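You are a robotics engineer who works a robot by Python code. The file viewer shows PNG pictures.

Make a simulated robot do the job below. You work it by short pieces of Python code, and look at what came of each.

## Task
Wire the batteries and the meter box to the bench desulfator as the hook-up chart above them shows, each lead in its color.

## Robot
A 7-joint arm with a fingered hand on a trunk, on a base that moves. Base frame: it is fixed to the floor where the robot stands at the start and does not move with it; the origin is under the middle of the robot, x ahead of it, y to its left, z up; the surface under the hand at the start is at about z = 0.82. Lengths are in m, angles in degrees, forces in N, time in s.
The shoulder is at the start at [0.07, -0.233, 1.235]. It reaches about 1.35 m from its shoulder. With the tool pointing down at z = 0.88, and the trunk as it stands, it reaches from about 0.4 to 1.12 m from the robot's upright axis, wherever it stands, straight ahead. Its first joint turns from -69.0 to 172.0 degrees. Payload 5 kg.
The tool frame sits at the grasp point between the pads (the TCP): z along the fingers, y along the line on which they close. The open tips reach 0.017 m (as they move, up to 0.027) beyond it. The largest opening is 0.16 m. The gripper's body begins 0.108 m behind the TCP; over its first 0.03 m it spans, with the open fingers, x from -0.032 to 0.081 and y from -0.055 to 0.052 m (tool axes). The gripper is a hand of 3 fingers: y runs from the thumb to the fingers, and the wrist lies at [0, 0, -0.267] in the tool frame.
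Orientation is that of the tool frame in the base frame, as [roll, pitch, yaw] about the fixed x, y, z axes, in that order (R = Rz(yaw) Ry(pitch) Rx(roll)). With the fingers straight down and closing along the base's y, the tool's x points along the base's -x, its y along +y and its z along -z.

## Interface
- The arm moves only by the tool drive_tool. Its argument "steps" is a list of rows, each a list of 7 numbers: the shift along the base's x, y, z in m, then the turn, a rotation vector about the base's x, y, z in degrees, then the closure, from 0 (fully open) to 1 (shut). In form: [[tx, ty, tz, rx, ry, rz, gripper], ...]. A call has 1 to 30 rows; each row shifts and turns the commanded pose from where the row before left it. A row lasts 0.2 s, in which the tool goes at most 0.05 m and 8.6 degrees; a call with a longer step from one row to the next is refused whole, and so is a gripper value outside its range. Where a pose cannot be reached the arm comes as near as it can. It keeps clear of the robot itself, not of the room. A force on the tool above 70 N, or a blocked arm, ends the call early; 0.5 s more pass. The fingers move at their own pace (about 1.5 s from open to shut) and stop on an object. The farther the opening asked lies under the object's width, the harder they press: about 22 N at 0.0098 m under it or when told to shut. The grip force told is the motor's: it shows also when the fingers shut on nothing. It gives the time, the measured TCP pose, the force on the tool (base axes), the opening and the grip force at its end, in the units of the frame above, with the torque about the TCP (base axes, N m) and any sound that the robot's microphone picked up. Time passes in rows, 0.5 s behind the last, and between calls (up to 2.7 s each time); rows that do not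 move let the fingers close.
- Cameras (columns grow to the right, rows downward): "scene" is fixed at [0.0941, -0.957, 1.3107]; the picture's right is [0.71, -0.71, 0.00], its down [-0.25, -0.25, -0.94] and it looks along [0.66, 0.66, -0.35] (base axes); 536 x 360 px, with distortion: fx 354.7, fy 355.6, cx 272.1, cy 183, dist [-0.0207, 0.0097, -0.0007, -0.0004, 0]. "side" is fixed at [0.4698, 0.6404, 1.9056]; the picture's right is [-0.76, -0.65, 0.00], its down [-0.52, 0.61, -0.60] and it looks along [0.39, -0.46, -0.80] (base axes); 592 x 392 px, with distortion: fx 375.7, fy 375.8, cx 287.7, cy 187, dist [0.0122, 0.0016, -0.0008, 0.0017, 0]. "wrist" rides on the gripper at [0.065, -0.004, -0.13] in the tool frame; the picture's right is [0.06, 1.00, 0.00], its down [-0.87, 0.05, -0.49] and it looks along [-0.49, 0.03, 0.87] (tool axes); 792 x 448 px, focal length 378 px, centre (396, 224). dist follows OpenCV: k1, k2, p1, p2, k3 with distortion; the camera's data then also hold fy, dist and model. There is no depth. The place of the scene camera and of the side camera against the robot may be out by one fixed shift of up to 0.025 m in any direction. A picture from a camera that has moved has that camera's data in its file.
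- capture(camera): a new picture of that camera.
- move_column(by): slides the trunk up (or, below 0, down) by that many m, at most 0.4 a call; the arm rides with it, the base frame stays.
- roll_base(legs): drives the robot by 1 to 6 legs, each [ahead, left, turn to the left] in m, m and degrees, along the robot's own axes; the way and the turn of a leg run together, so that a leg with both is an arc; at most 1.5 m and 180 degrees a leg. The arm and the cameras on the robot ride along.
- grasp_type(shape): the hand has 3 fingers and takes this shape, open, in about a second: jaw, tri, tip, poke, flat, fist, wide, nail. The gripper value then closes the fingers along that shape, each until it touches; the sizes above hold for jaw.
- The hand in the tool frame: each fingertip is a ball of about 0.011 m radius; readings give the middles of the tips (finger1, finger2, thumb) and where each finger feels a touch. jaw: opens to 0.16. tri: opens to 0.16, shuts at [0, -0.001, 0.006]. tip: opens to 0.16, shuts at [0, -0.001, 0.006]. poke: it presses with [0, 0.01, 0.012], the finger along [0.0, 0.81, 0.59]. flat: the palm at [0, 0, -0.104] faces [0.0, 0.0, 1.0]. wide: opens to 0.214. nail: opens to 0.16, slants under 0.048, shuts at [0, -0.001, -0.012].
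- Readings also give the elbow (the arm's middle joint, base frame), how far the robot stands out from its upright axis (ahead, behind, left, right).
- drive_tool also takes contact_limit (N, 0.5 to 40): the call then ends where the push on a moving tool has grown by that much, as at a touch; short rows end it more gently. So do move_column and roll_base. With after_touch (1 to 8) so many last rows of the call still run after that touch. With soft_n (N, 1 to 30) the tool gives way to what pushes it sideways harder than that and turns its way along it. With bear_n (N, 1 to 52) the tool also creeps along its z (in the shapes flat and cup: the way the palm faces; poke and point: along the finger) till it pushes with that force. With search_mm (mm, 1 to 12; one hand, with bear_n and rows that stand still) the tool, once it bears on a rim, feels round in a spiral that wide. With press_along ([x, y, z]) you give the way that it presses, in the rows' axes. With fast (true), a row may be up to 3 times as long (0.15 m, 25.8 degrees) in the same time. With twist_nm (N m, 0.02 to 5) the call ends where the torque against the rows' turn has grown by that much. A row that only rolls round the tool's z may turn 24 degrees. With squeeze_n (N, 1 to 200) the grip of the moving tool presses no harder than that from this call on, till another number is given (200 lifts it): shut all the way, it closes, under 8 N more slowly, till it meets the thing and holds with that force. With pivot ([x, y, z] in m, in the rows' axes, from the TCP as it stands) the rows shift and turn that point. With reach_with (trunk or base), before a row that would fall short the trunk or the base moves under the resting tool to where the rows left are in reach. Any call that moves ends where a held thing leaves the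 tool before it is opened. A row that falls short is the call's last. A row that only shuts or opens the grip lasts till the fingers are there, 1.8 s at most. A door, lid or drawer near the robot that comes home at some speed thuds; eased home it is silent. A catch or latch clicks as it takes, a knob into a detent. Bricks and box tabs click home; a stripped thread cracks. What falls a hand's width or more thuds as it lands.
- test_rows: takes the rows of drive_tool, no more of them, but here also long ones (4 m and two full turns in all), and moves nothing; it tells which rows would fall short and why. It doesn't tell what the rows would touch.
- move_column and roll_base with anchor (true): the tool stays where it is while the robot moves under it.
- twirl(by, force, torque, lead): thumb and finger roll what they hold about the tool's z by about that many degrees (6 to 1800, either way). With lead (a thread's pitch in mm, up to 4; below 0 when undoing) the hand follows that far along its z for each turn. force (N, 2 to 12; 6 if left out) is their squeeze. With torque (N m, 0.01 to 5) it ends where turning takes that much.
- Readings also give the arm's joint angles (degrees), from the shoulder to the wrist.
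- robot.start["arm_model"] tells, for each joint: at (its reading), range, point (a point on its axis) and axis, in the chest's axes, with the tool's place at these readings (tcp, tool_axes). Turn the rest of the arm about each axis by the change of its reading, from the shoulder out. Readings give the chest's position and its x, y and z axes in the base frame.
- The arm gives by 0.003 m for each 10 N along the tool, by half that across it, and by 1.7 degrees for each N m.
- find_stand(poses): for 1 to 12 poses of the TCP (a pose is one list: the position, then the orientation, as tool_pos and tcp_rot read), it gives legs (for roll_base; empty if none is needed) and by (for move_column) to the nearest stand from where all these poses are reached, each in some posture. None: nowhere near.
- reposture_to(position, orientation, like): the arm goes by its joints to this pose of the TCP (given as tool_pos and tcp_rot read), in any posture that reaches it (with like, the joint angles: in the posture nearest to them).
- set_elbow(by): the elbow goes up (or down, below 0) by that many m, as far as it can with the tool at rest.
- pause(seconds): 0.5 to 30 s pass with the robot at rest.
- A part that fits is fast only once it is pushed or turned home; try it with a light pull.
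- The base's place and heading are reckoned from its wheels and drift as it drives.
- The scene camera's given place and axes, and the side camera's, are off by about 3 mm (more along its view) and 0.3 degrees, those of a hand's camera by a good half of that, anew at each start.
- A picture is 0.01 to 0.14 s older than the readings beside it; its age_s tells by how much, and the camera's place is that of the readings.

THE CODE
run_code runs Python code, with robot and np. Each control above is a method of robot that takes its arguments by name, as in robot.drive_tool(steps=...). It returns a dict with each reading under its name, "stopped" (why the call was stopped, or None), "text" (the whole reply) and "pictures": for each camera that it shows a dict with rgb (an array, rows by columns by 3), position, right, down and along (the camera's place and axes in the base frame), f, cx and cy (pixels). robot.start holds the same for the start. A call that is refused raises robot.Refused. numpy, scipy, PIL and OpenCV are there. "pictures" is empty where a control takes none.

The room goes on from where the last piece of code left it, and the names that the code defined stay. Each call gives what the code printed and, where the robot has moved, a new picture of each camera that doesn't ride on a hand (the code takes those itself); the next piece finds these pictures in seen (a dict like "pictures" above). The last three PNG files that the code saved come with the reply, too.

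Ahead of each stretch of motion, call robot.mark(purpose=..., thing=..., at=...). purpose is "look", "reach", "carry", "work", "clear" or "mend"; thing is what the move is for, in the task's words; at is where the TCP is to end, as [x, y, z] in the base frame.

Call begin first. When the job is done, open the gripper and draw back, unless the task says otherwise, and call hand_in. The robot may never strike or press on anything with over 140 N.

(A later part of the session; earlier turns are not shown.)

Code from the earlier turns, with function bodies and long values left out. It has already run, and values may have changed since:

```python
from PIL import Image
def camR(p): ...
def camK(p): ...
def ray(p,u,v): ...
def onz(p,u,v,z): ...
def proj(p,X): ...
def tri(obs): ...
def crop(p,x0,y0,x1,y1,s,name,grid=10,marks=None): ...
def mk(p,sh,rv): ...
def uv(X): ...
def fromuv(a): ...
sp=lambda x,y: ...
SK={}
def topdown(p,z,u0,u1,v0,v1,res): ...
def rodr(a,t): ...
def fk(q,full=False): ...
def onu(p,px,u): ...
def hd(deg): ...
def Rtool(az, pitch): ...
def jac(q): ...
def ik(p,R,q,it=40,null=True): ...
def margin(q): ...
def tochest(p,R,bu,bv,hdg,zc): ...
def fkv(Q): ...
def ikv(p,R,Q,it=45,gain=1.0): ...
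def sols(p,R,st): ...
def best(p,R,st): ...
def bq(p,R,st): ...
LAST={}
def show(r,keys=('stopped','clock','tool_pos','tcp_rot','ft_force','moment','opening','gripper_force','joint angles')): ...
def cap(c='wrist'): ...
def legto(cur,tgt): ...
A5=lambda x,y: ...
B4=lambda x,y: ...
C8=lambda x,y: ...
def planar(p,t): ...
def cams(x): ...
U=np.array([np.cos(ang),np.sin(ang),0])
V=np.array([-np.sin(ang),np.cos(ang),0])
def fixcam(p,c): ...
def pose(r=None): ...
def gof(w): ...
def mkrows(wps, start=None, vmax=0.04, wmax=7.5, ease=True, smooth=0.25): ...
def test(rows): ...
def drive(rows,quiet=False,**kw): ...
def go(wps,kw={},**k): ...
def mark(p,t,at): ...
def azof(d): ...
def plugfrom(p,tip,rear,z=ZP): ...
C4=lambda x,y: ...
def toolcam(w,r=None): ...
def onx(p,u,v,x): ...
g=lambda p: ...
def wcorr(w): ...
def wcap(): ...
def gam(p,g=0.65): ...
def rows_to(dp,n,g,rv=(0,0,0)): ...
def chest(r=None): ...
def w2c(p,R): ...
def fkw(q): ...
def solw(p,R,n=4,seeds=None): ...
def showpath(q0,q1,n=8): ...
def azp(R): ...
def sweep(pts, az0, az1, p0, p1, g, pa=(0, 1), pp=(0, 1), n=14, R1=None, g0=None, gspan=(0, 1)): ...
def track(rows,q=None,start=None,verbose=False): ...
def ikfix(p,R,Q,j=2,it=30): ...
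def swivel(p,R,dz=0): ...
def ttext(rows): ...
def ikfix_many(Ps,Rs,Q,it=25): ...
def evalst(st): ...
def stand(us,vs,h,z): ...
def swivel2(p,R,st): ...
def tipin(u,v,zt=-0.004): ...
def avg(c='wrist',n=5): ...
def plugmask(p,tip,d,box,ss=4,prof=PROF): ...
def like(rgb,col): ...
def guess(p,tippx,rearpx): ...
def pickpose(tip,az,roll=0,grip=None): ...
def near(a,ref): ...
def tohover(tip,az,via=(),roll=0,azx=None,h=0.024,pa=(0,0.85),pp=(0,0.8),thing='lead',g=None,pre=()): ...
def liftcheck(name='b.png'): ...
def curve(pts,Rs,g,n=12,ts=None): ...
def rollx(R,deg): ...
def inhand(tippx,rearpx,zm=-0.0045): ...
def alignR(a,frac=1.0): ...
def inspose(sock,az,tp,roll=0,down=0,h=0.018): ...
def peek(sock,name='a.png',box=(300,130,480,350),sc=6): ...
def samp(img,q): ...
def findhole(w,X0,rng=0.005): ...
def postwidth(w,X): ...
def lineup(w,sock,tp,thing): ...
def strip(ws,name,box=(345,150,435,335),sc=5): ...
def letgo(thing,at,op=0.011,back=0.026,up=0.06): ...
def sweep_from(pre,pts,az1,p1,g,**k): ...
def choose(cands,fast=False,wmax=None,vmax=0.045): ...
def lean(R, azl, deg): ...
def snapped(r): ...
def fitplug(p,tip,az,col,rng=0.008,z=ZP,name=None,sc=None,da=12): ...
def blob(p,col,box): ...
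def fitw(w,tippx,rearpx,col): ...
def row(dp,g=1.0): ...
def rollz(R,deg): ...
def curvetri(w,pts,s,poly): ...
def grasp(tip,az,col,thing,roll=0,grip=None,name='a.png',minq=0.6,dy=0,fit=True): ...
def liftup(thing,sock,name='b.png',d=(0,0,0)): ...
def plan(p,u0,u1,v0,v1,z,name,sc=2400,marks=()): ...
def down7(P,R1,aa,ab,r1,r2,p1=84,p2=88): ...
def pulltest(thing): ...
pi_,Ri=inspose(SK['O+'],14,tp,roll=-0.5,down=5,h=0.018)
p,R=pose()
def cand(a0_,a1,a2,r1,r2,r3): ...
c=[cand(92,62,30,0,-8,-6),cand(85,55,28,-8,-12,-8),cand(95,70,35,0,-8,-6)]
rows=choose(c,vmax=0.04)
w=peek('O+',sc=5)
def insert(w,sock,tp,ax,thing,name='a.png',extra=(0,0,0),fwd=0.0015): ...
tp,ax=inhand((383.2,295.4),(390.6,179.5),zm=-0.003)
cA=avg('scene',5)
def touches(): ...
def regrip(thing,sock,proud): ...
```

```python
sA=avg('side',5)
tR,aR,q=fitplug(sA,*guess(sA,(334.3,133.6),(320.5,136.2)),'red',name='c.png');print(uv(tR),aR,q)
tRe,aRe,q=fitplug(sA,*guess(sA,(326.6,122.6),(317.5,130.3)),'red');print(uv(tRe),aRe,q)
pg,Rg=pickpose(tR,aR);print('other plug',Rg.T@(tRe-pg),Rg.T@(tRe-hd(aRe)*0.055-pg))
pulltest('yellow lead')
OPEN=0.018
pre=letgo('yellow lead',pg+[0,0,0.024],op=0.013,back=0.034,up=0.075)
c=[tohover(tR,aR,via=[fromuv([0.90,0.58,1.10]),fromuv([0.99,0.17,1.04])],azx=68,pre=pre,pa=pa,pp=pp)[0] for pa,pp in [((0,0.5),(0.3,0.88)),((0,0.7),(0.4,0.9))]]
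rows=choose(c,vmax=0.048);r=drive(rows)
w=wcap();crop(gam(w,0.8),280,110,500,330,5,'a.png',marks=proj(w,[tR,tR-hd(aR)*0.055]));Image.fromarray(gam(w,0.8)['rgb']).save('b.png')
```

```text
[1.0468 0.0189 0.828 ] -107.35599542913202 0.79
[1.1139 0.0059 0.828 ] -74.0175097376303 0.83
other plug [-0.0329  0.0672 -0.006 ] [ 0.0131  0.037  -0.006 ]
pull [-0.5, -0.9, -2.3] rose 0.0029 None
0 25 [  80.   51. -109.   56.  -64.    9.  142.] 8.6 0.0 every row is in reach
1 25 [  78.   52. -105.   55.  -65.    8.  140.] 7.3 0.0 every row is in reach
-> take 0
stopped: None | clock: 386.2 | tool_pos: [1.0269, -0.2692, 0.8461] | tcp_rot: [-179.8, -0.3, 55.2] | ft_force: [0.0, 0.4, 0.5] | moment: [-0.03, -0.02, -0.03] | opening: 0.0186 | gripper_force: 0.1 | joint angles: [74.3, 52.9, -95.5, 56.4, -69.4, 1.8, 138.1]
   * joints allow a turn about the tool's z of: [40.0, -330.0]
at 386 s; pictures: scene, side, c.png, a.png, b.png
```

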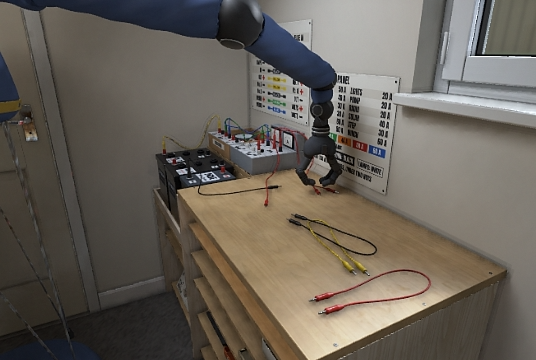

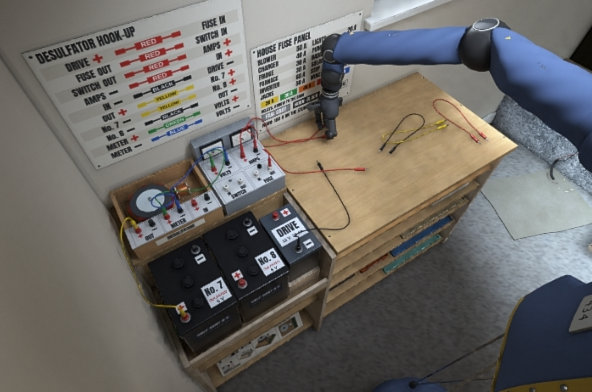

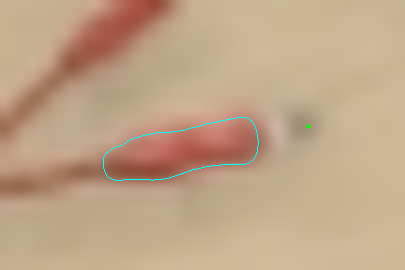

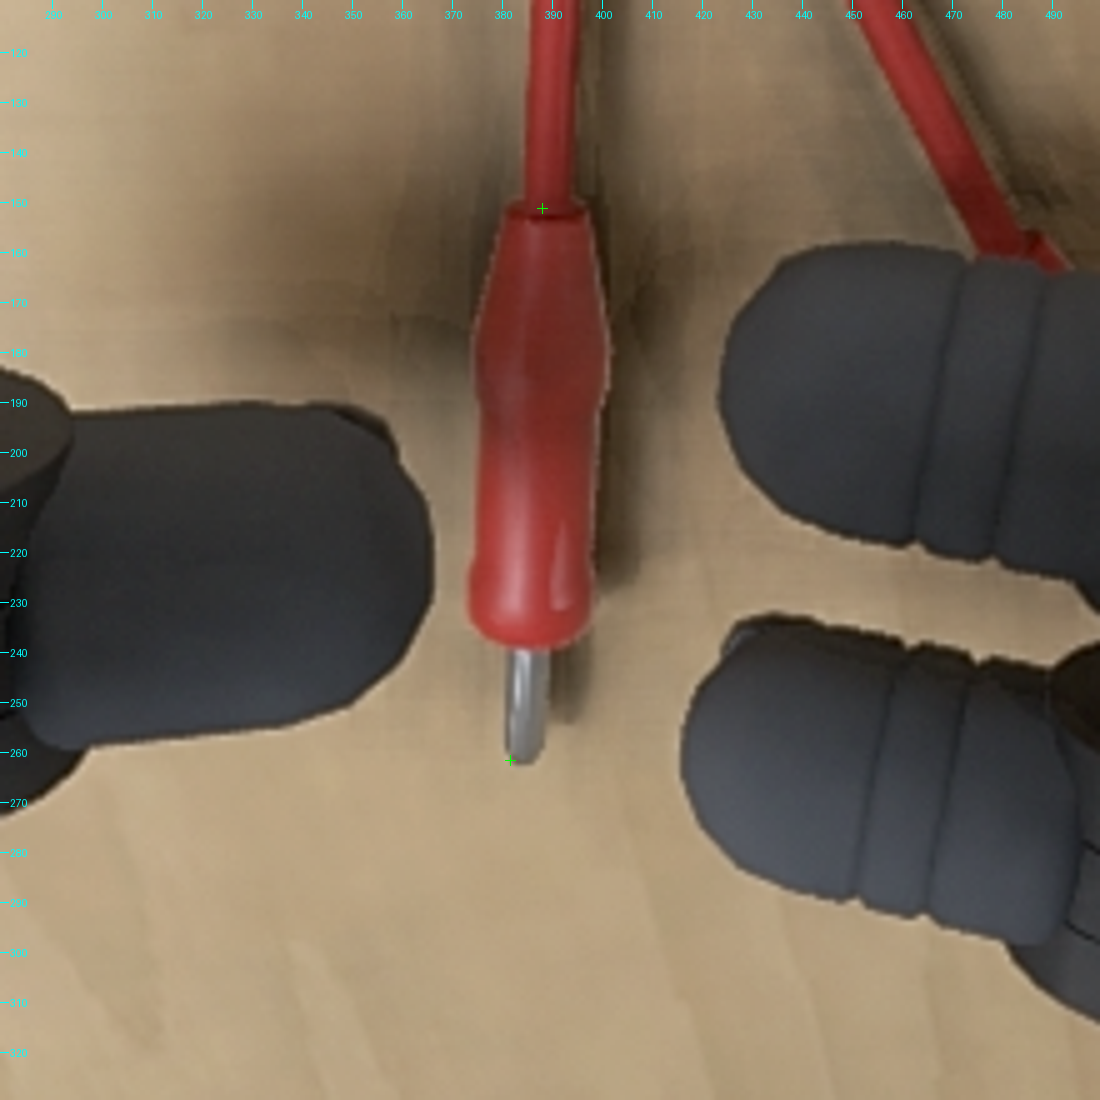

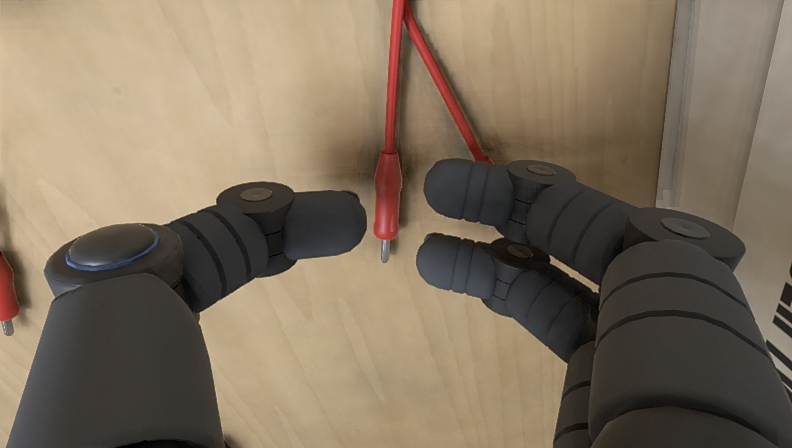

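```python
t_,a_=grasp(tR,aR,'red','red lead')
w=liftup('red lead','SOUT')
```

```text
fit [1.048  0.0185 0.828 ] -106.4 0.73 moved [ 1.  -0.7]
stopped: None | clock: 389.4 | tool_pos: [1.0262, -0.2671, 0.8226] | tcp_rot: [-179.7, 0.2, 55.6] | ft_force: [0.0, 0.1, 2.7] | moment: [-0.03, 0.0, 0.01] | opening: 0.0024 | gripper_force: 5.3 | joint angles: [72.5, 51.4, -95.5, 54.3, -68.2, 1.9, 137.0]
   * mean force: [0.36, -0.04, 1.02]
   * touch: [[0.012, 0.0026, -0.0051], [-0.0127, 0.0036, -0.0059], [-0.0011, -0.0064, -0.0068]]
   * joints allow a turn about the tool's z of: [40.0, -330.0]
stopped: None | clock: 390.4 | tool_pos: [1.0257, -0.2664, 0.8441] | tcp_rot: [-179.7, 0.2, 55.6] | ft_force: [-0.1, -0.4, 0.1] | moment: [0.0, 0.01, 0.02] | opening: 0.0011 | gripper_force: 12.0 | joint angles: [73.9, 52.5, -94.8, 56.0, -70.1, 1.2, 137.5]
   * touch: [[0.0112, 0.003, -0.0039], [-0.0117, 0.0032, -0.0054], [-0.0037, -0.006, -0.0053]]
   * joints allow a turn about the tool's z of: [40.0, -330.0]
at 390 s; pictures: scene, side, a.png, b.png
```

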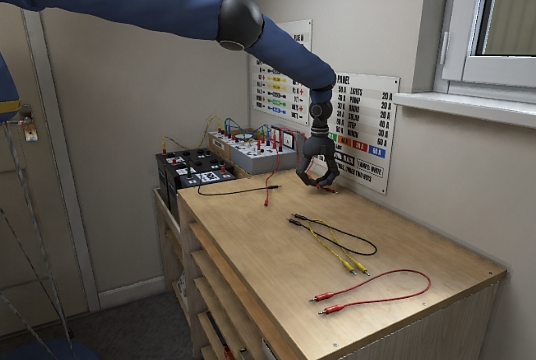

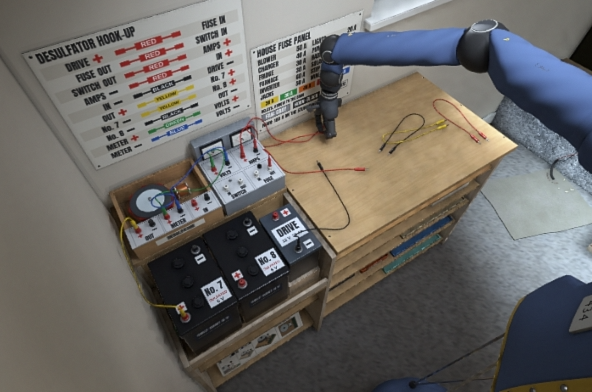

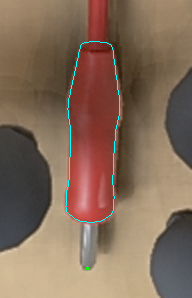

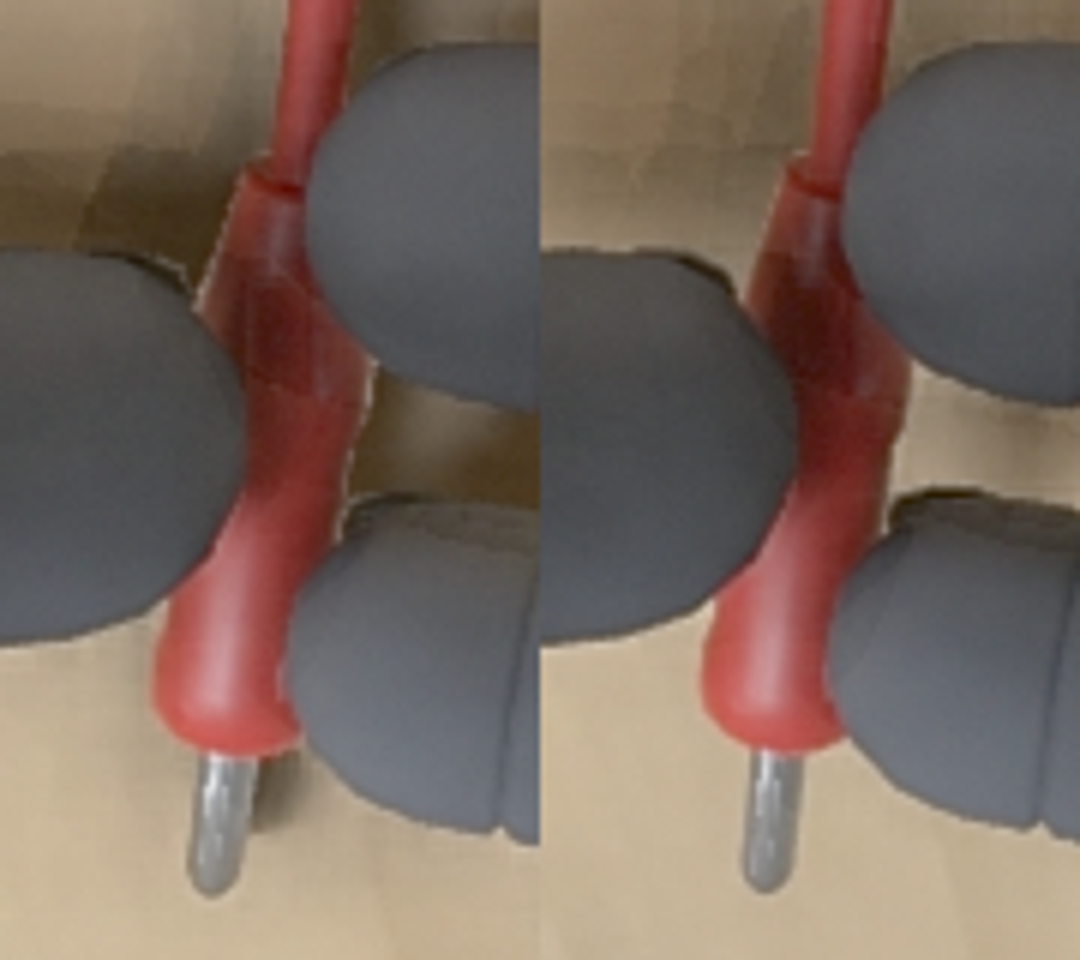

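```python
tp,ax=inhand((382.6,298.4),(392.8,178),zm=-0.004)
pi_,Ri=inspose(SK['SOUT'],3,tp,roll=-1.3,down=4,h=0.018);print(uv(Ri@ax))
p,R=pose();a0,_=azp(R)
def cand(a0_,a1,a2,a3,r1=0,r2=0,r3=0,zt=1.25):
    return curve([p,fromuv([1.05,0.11,1.04]),fromuv([1.07,0.33,zt]),fromuv([1.105,0.57,zt-0.02]),fromuv([1.10,0.61,1.13]),fromuv([1.02,0.50,1.06]),pi_+[0,0,0.03],pi_],[R,rollz(Rtool(a0_,28),r1),rollz(Rtool(a1,68),r2),rollz(Rtool(a2,80),r3),Rtool(a3,82),Ri,Ri],1.0,n=28,ts=[0,0.18,0.44,0.65,0.75,0.93,1])
c=[cand(66,52,30,18,0,-10,-8),cand(66,58,36,22,0,-10,-8)]
rows=choose(c,vmax=0.044)
mark('carry','red lead',pi_);r=drive(rows)
w=peek('SOUT',sc=5);Image.fromarray(gam(w,0.8)['rgb']).save('b.png')
```

```text
tip [-0.0411 -0.0025 -0.0051] skew y -1.2  z -1.6 deg
[-0.0982 -0.0067 -0.9951]
0 28 [ 24.  24. -50.  90.  63. -34. 104.] 8.1 0.0 every row is in reach
1 28 [ 23.  24. -49.  90.  63. -33. 104.] 11.1 0.0 every row is in reach
-> take 1
stopped: None | clock: 396.5 | tool_pos: [1.0789, 0.141, 0.9772] | tcp_rot: [161.4, -85.5, 3.8] | ft_force: [-0.5, 0.9, -0.4] | moment: [0.0, -0.02, -0.02] | opening: 0.001 | gripper_force: 11.6 | joint angles: [38.5, 31.7, -76.3, 88.7, 76.5, -47.4, 113.6]
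   * touch: [[0.0102, 0.0032, -0.0029], [-0.0116, 0.003, -0.0049], [-0.0033, -0.0067, -0.0051]]
   * joints allow a turn about the tool's z of: [90.0, -290.0]
at 396 s; pictures: scene, side, a.png, b.png
```

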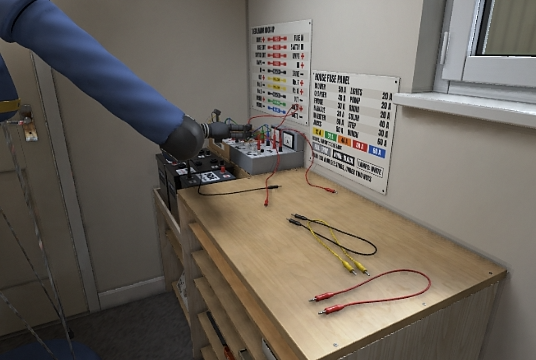

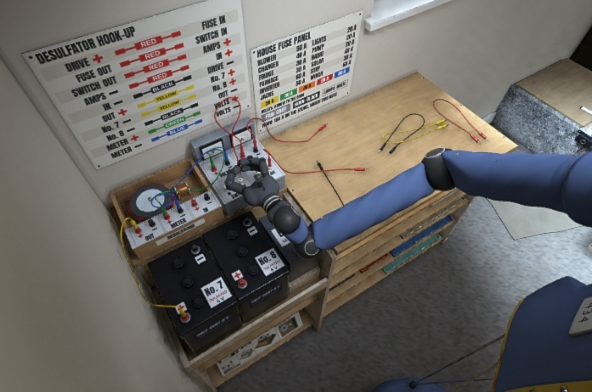

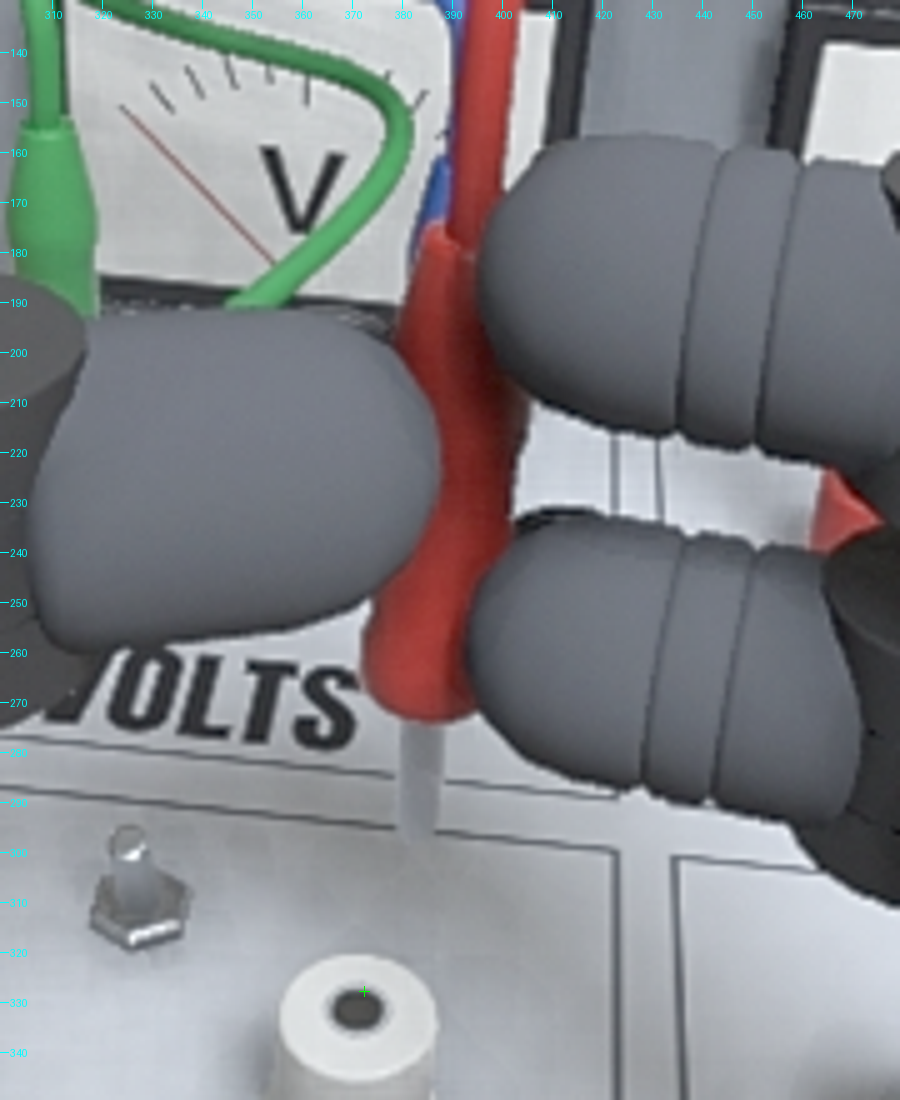

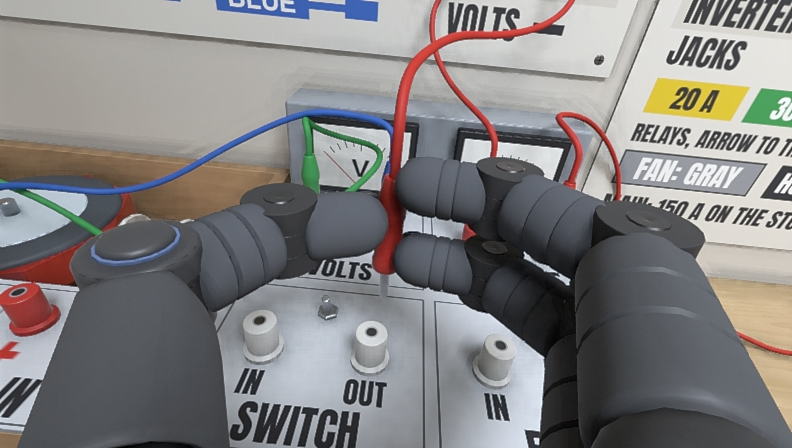

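```python
tp,ax=inhand((383.0,298.0),(393.0,178),zm=-0.004)
ok=insert(w,'SOUT',tp,ax,'red lead',fwd=0.001)
sA=avg('side',5);cA=avg('scene',5)
crop(gam(cA,0.8),235,95,355,205,9,'b.png')
crop(gam(sA,0.8),200,85,340,190,8,'c.png')
```

```text
tip [-0.0411 -0.0023 -0.0049] skew y -1.1  z -1.3 deg
hole [-1.9  1.   0. ] q 102 post [13.8   0.11] 0.93
shift [ -1.4   4.6 -16.9]
stopped: stopped in row 3: the force on the tool changed by as much as was asked; the commanded pose now lies on the row's line, as far along as the tool got | clock: 398.8 | tool_pos: [1.0778, 0.1437, 0.9553] | tcp_rot: [160.6, -85.6, 4.5] | ft_force: [-0.2, 0.0, -1.0] | moment: [0.02, 0.03, 0.01] | opening: 0.0002 | gripper_force: 14.5 | joint angles: [33.8, 29.4, -70.0, 86.9, 73.1, -42.7, 113.0]
   * touch: [[0.0096, 0.0026, -0.0018], [-0.0122, 0.0034, -0.0042], [-0.0028, -0.0061, -0.0049]]
   * joints allow a turn about the tool's z of: [90.0, -290.0]
   * stopped in row 3: the force on the tool changed by as much as was asked; the commanded pose now lies on the row's line, as far along as the tool got
NOT IN
at 399 s; pictures: scene, side, a.png, b.png, c.png
```

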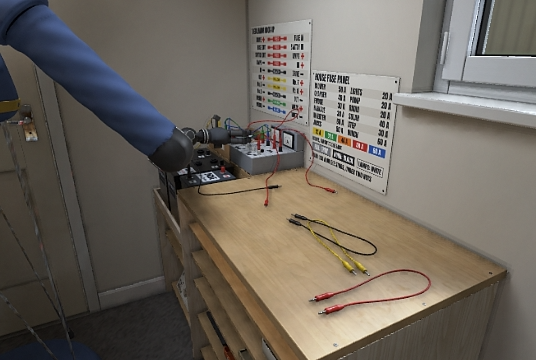

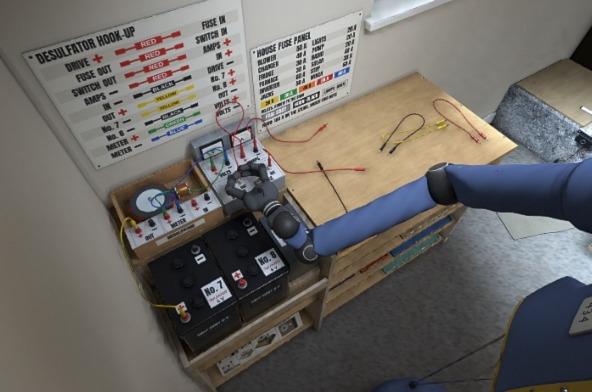

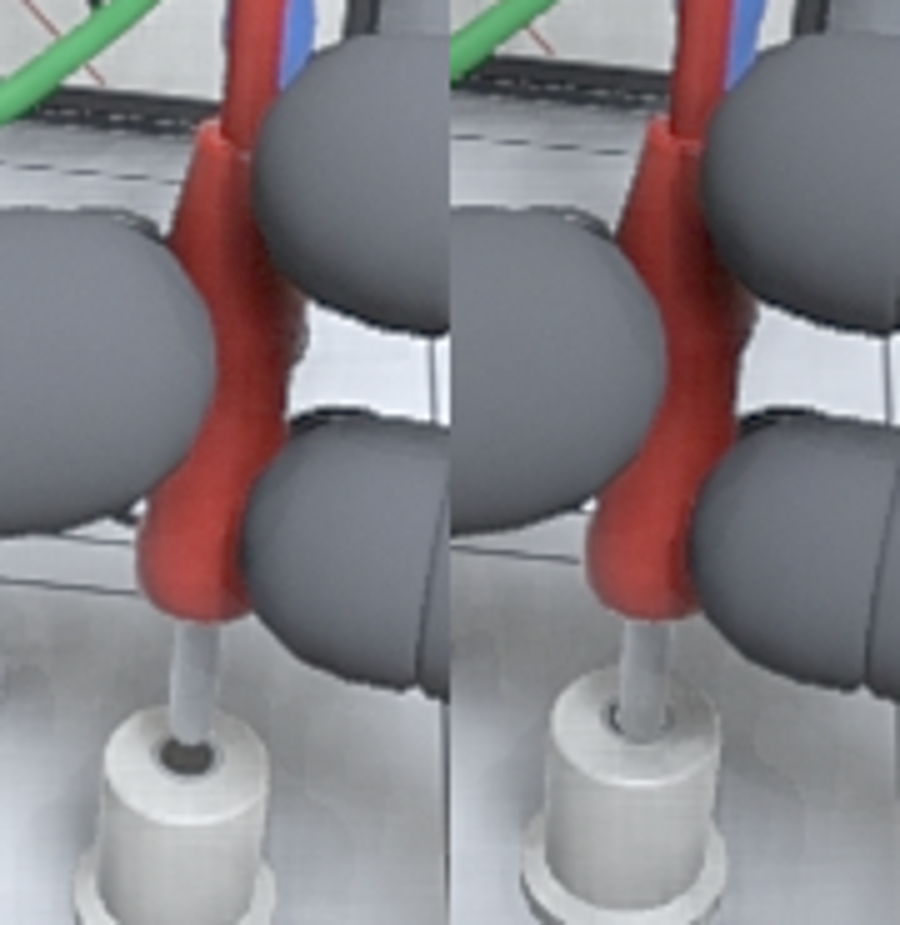

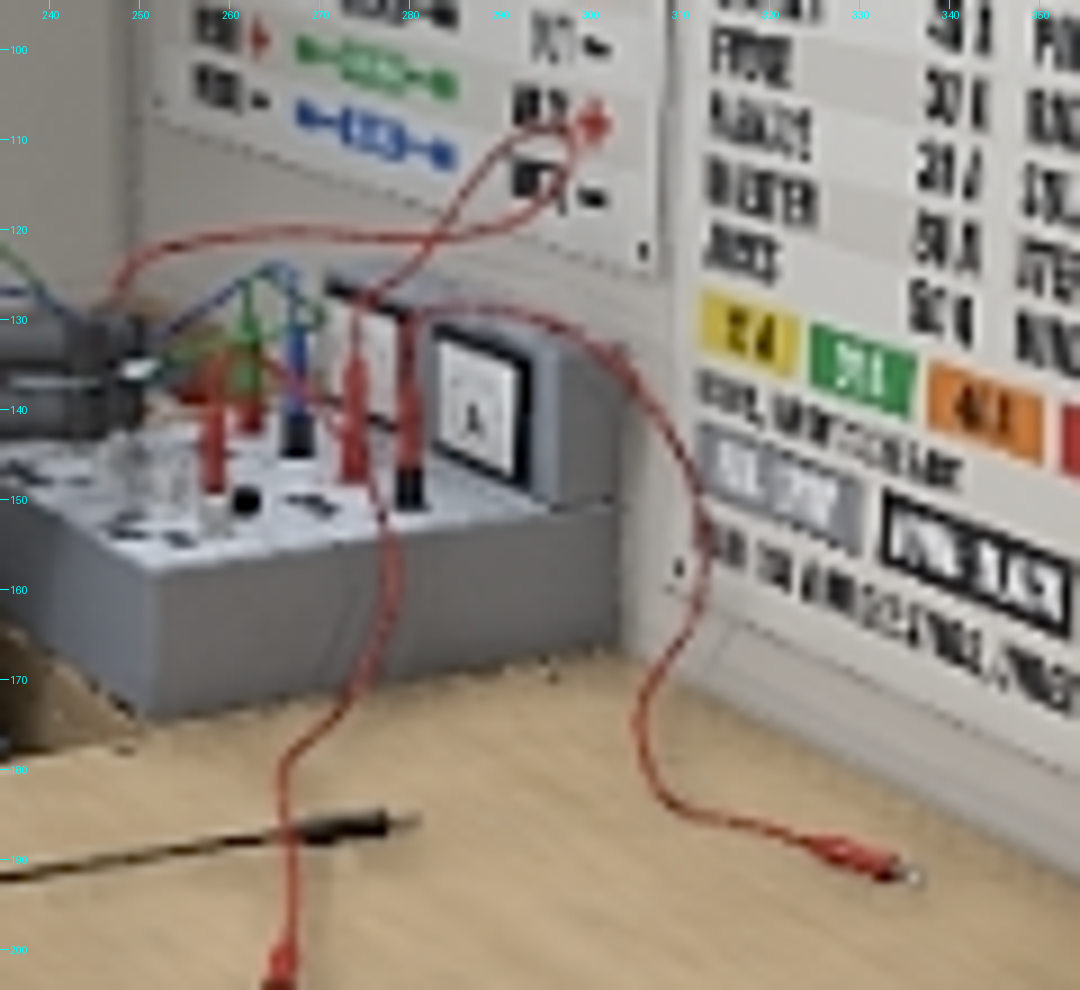

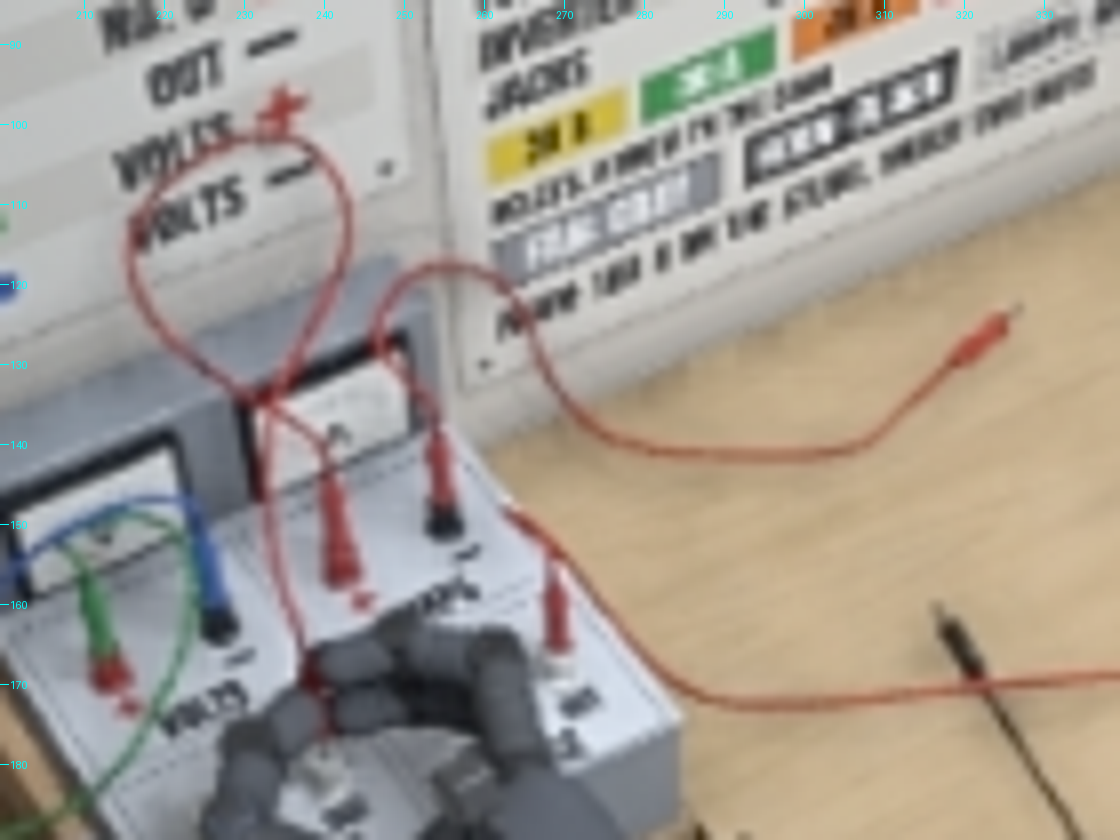

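```python
w=avg('wrist',5);crop(gam(w,1.0),360,265,410,325,16,'a.png')
tipw=w['p']+w['R']@tp;print('tip',tipw,uv(tipw))
for z in (0.918,0.916,0.9145,0.913):
    X=onz(w,383.2,294,z);print(z,np.round(uv(X-tipw)*1000,1))
print(uv(tri([(sA,305,248),(cA,178,150)])[0]))
```

```text
tip [1.0698 0.1429 0.9142] [0.9747 0.4635 0.9142]
0.918 [-1.4  0.   3.8]
0.916 [0.6 0.1 1.8]
0.9145 [2.2 0.1 0.3]
0.913 [ 3.7  0.1 -1.2]
[0.6605 0.4244 0.9307]
at 399 s; pictures: a.png
```

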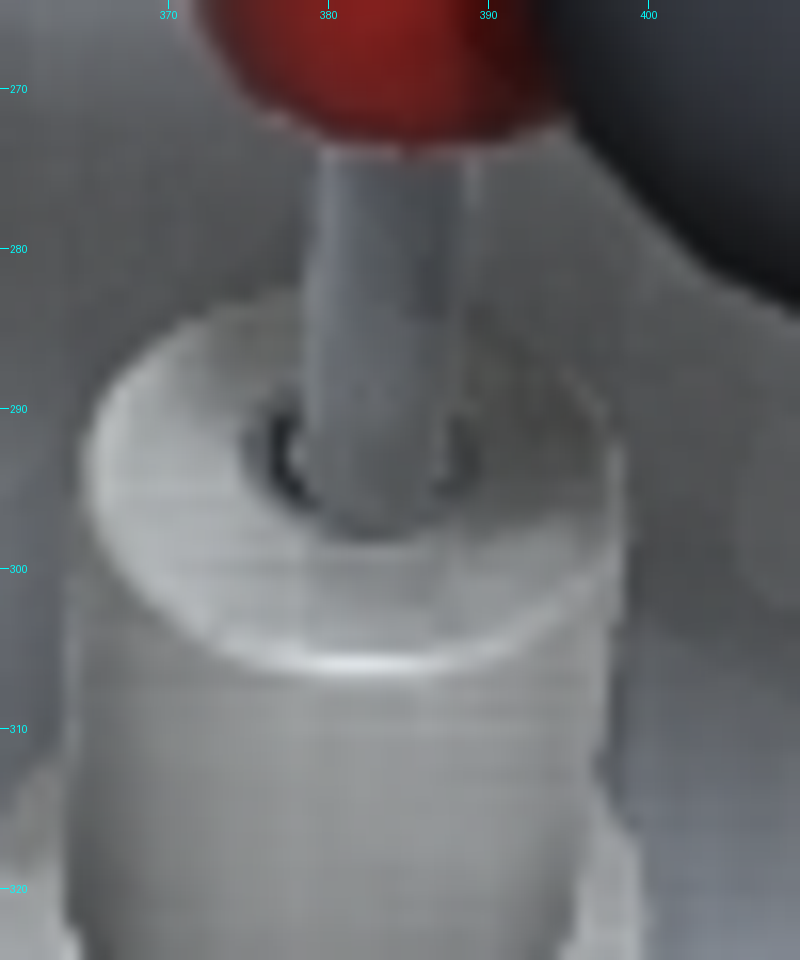

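```python
Dm=SK['D-']+[0,0,0.039]
crop(gam(cA,0.6),140,115,240,195,11,'a.png',marks=proj(cA,[SK['D-'],Dm]))
crop(gam(sA,0.7),265,205,345,275,12,'b.png',marks=proj(sA,[SK['D-'],Dm]))
print(LAST['elbow'],uv(np.array(LAST['elbow'])))
print(robot.start['arm_model'])
```

```text
[0.5331, -0.1432, 1.0518] [0.5513 0.0269 1.0518]
{'at': [118.86, 24.87, -107.39, 94.05, -83.76, 25.34, 66.59], 'range': [[-66.0, 170.0], [-23.0, 147.0], [-147.0, 147.0], [2.0, 144.0], [-84.0, 84.0], [-115.0, 115.0], [-172.0, 172.0]], 'point': [[0.0639, -0.1416, 0.0013], [0.0639, -0.2295, 0.0015], [0.1974, -0.3002, 0.0762], [0.5277, -0.4324, 0.2478], [0.7449, -0.067, 0.2221], [0.7827, -0.0835, 0.1374], [0.7832, -0.0838, 0.0824]], 'axis': [[0.0, -1.0, 0.003], [0.4869, -0.0026, -0.8734], [0.7925, -0.4192, 0.443], [-0.3549, 0.2738, 0.8939], [0.8255, -0.3571, 0.4371], [0.3977, 0.9175, -0.0014], [0.0087, -0.0053, -0.9999]], 'slides': [False, False, False, False, False, False, False], 'tcp': [0.785, -0.0849, -0.1293], 'tool_axes': [[-1.0, 0.0003, -0.0087], [0.0004, 1.0, -0.0053], [0.0087, -0.0053, -0.9999]]}
at 399 s; pictures: a.png, b.png
```

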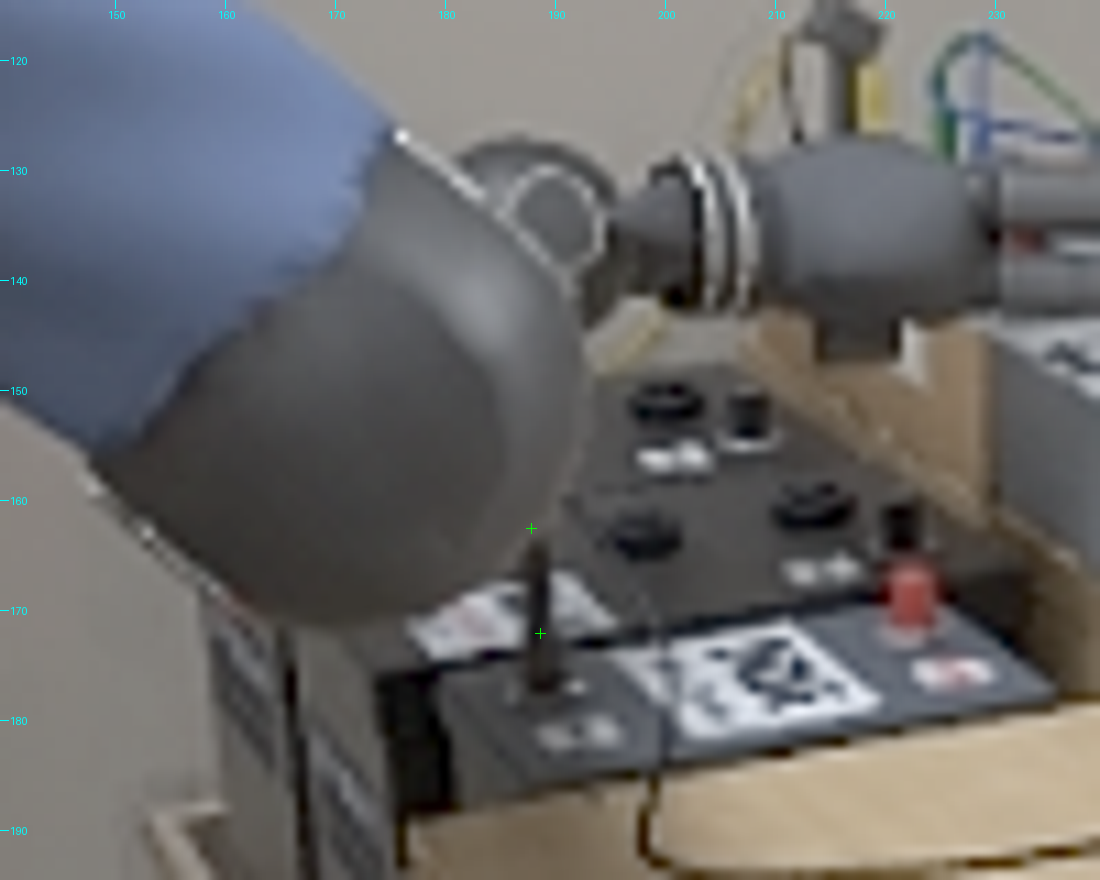

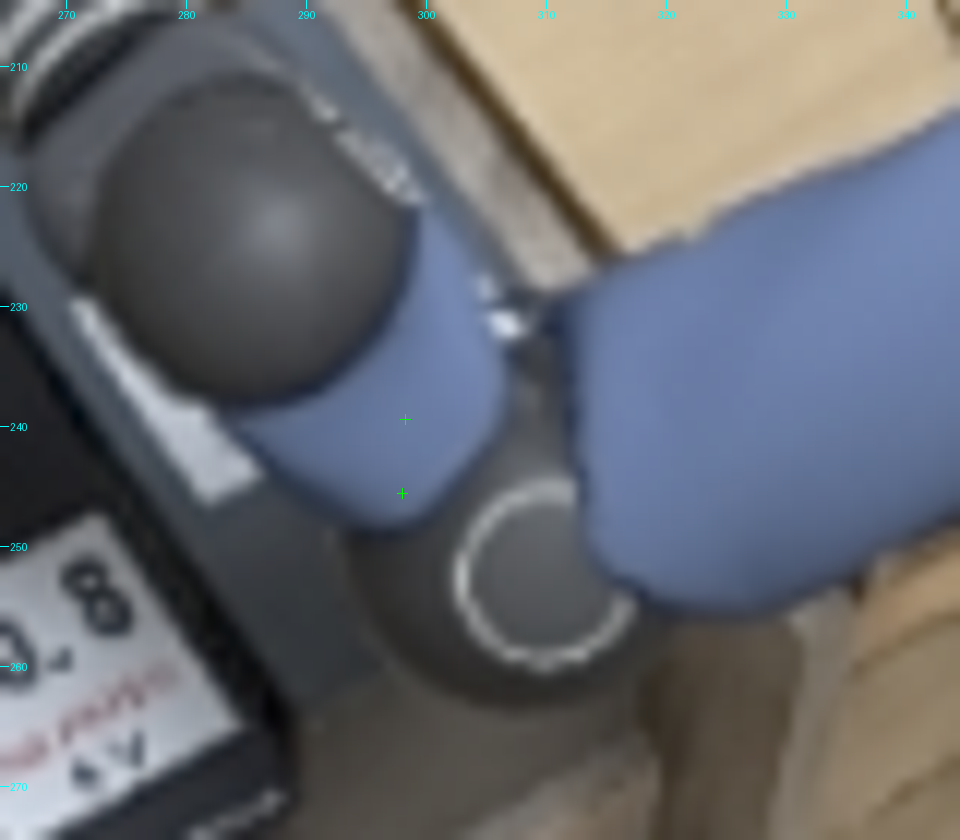

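```python
_,_,pts=fkw(LAST['joint angles']);print([uv(x) for x in pts[3:]])
d=min(np.linalg.norm(x-[0,0,0.02]-Dm) for x in np.linspace(pts[4],pts[5],10));print('gap to plug top',d)
def press(sock,ax,thing,shift=(0,0,0),fwd=0.001,depth=0.008,name='a.png'):
    p,R=pose();mark('work',thing,p-[0,0,0.018]);aw=R@ax;side=aw*[1,1,0];fw=R[:,2]*[1,1,0];ws=[]
    r=drive(rows_to(np.array(shift)+[0,0,0.0008],1,1.0)+rows_to(side*0.004+[0,0,-depth],3,1.0),contact_limit=6);ws.append(wcap())
    if r['stopped']: strip(ws,name);print('NOT IN');return False
    r=drive(rows_to(side*0.014+fw*fwd+[0,0,-0.009],3,1.0)+rows_to([0,0,-0.013],5,1.0),contact_limit=18,squeeze_n=18);ws.append(wcap())
    ok=snapped(r);strip(ws,name,sc=4);print('SNAP' if ok else 'NO SNAP');return ok
if d>0.06: ok=press('SOUT',ax,'red lead',shift=U*0.0019+V*0.0005,depth=0.006)
```

```text
[array([0.5519, 0.0264, 1.0497]), array([0.6399, 0.4239, 0.9249]), array([0.7115, 0.4541, 0.9783]), array([0.7663, 0.4568, 0.9746])]
gap to plug top 0.05842656993139869
at 399 s; pictures: none, as the robot has not moved
```

```python
ok=press('SOUT',ax,'red lead',shift=U*0.0019+V*0.0005,depth=0.006)
```

```text
stopped: None | clock: 399.9 | tool_pos: [1.0788, 0.1428, 0.9502] | tcp_rot: [160.4, -85.7, 4.8] | ft_force: [1.4, -1.2, 1.9] | moment: [-0.05, -0.05, 0.0] | opening: 0.0001 | gripper_force: 14.2 | joint angles: [33.6, 29.2, -69.9, 86.1, 72.7, -42.3, 113.6]
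   * touch: [[0.0097, 0.0031, -0.0023], [-0.0139, 0.003, -0.0043], [-0.0034, -0.0059, -0.0049]]
   * joints allow a turn about the tool's z of: [90.0, -290.0]
stopped: None | clock: 402.0 | tool_pos: [1.079, 0.1432, 0.9358] | tcp_rot: [163.9, -86.0, 1.3] | ft_force: [-3.4, -1.8, 18.9] | moment: [0.06, 0.08, -0.01] | opening: 0.0006 | gripper_force: 17.7 | joint angles: [32.9, 28.4, -69.4, 84.0, 71.5, -40.9, 115.7]
   * touch: [[0.0115, 0.0026, -0.0049], [-0.0143, 0.0043, -0.0045], [-0.004, -0.0049, -0.005]]
   * joints allow a turn about the tool's z of: [90.0, -300.0]
   * the forearm leant on something, up to 8 N
   * heard: snap
SNAP
at 402 s; pictures: scene, side, a.png
```

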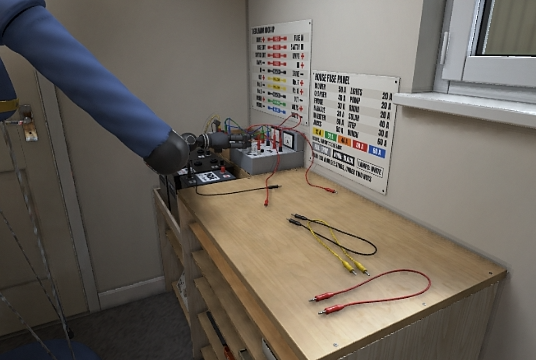

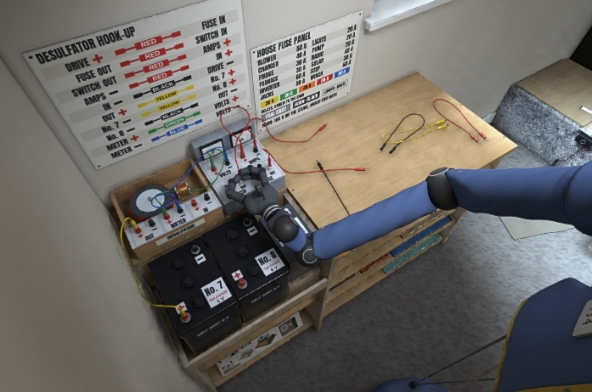

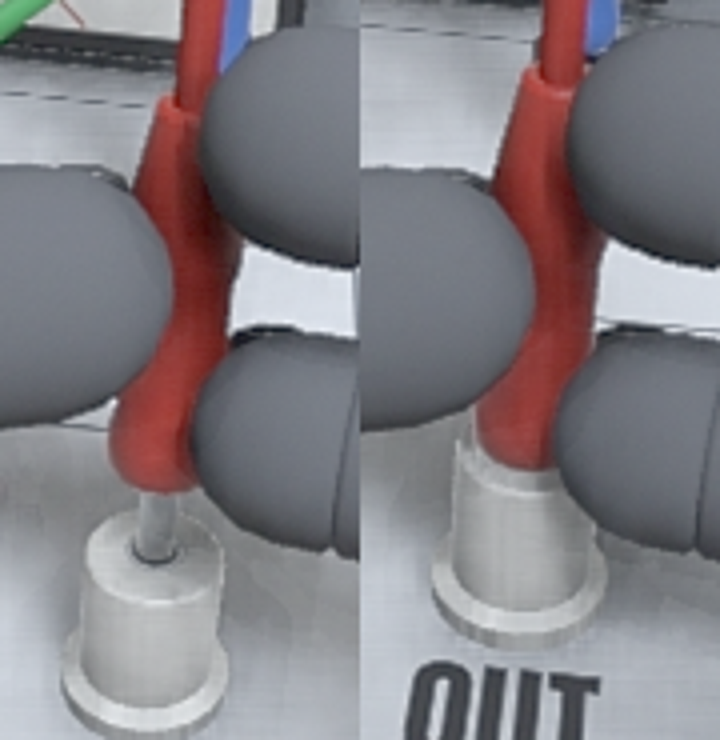

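```python
tR,aR,q=fitplug(sA,tRe,aRe,'red');print(uv(tR),aR,q)
w2=wcap();pulltest('red lead');strip([w2,wcap()],'c.png',sc=4)
ROLL=-5;OPEN=0.018
pg,Rg=pickpose(tR,aR,ROLL)
pre=letgo('red lead',pg+[0,0,0.024],up=0.075)
c=[tohover(tR,aR,via=[fromuv([0.95,0.33,1.08]),fromuv([1.04,0.10,1.0])],azx=106,roll=ROLL,pre=pre,pa=pa,pp=pp)[0] for pa,pp in [((0,0.7),(0.1,0.85)),((0,0.6),(0.2,0.85))]]
rows=choose(c,vmax=0.046);r=drive(rows)
w=wcap();crop(gam(w,0.8),280,110,500,330,4,'a.png',marks=proj(w,[tR,tR-hd(aR)*0.055]))
sA=avg('side',5);crop(gam(sA,0.7),255,195,355,270,10,'b.png',marks=proj(sA,[SK['D-'],Dm]))
```

```text
[1.111  0.0065 0.828 ] -75.85202800168376 0.96
pull [-0.9, -0.8, -8.6] rose 0.0027 None
0 24 [  81.   50. -113.   52.  -57.   12.  110.] 8.6 0.0 every row is in reach
1 25 [  81.   50. -115.   52.  -56.   12.  111.] 10.6 0.0 every row is in reach
-> take 1
stopped: None | clock: 410.1 | tool_pos: [1.0629, -0.2938, 0.846] | tcp_rot: [174.7, -0.1, 86.3] | ft_force: [-0.6, 0.0, 0.2] | moment: [-0.03, -0.02, -0.03] | opening: 0.0184 | gripper_force: 0.1 | joint angles: [75.0, 52.5, -97.8, 53.1, -63.2, 2.7, 104.9]
   * joints allow a turn about the tool's z of: [80.0, -300.0]
at 410 s; pictures: scene, side, c.png, a.png, b.png
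```

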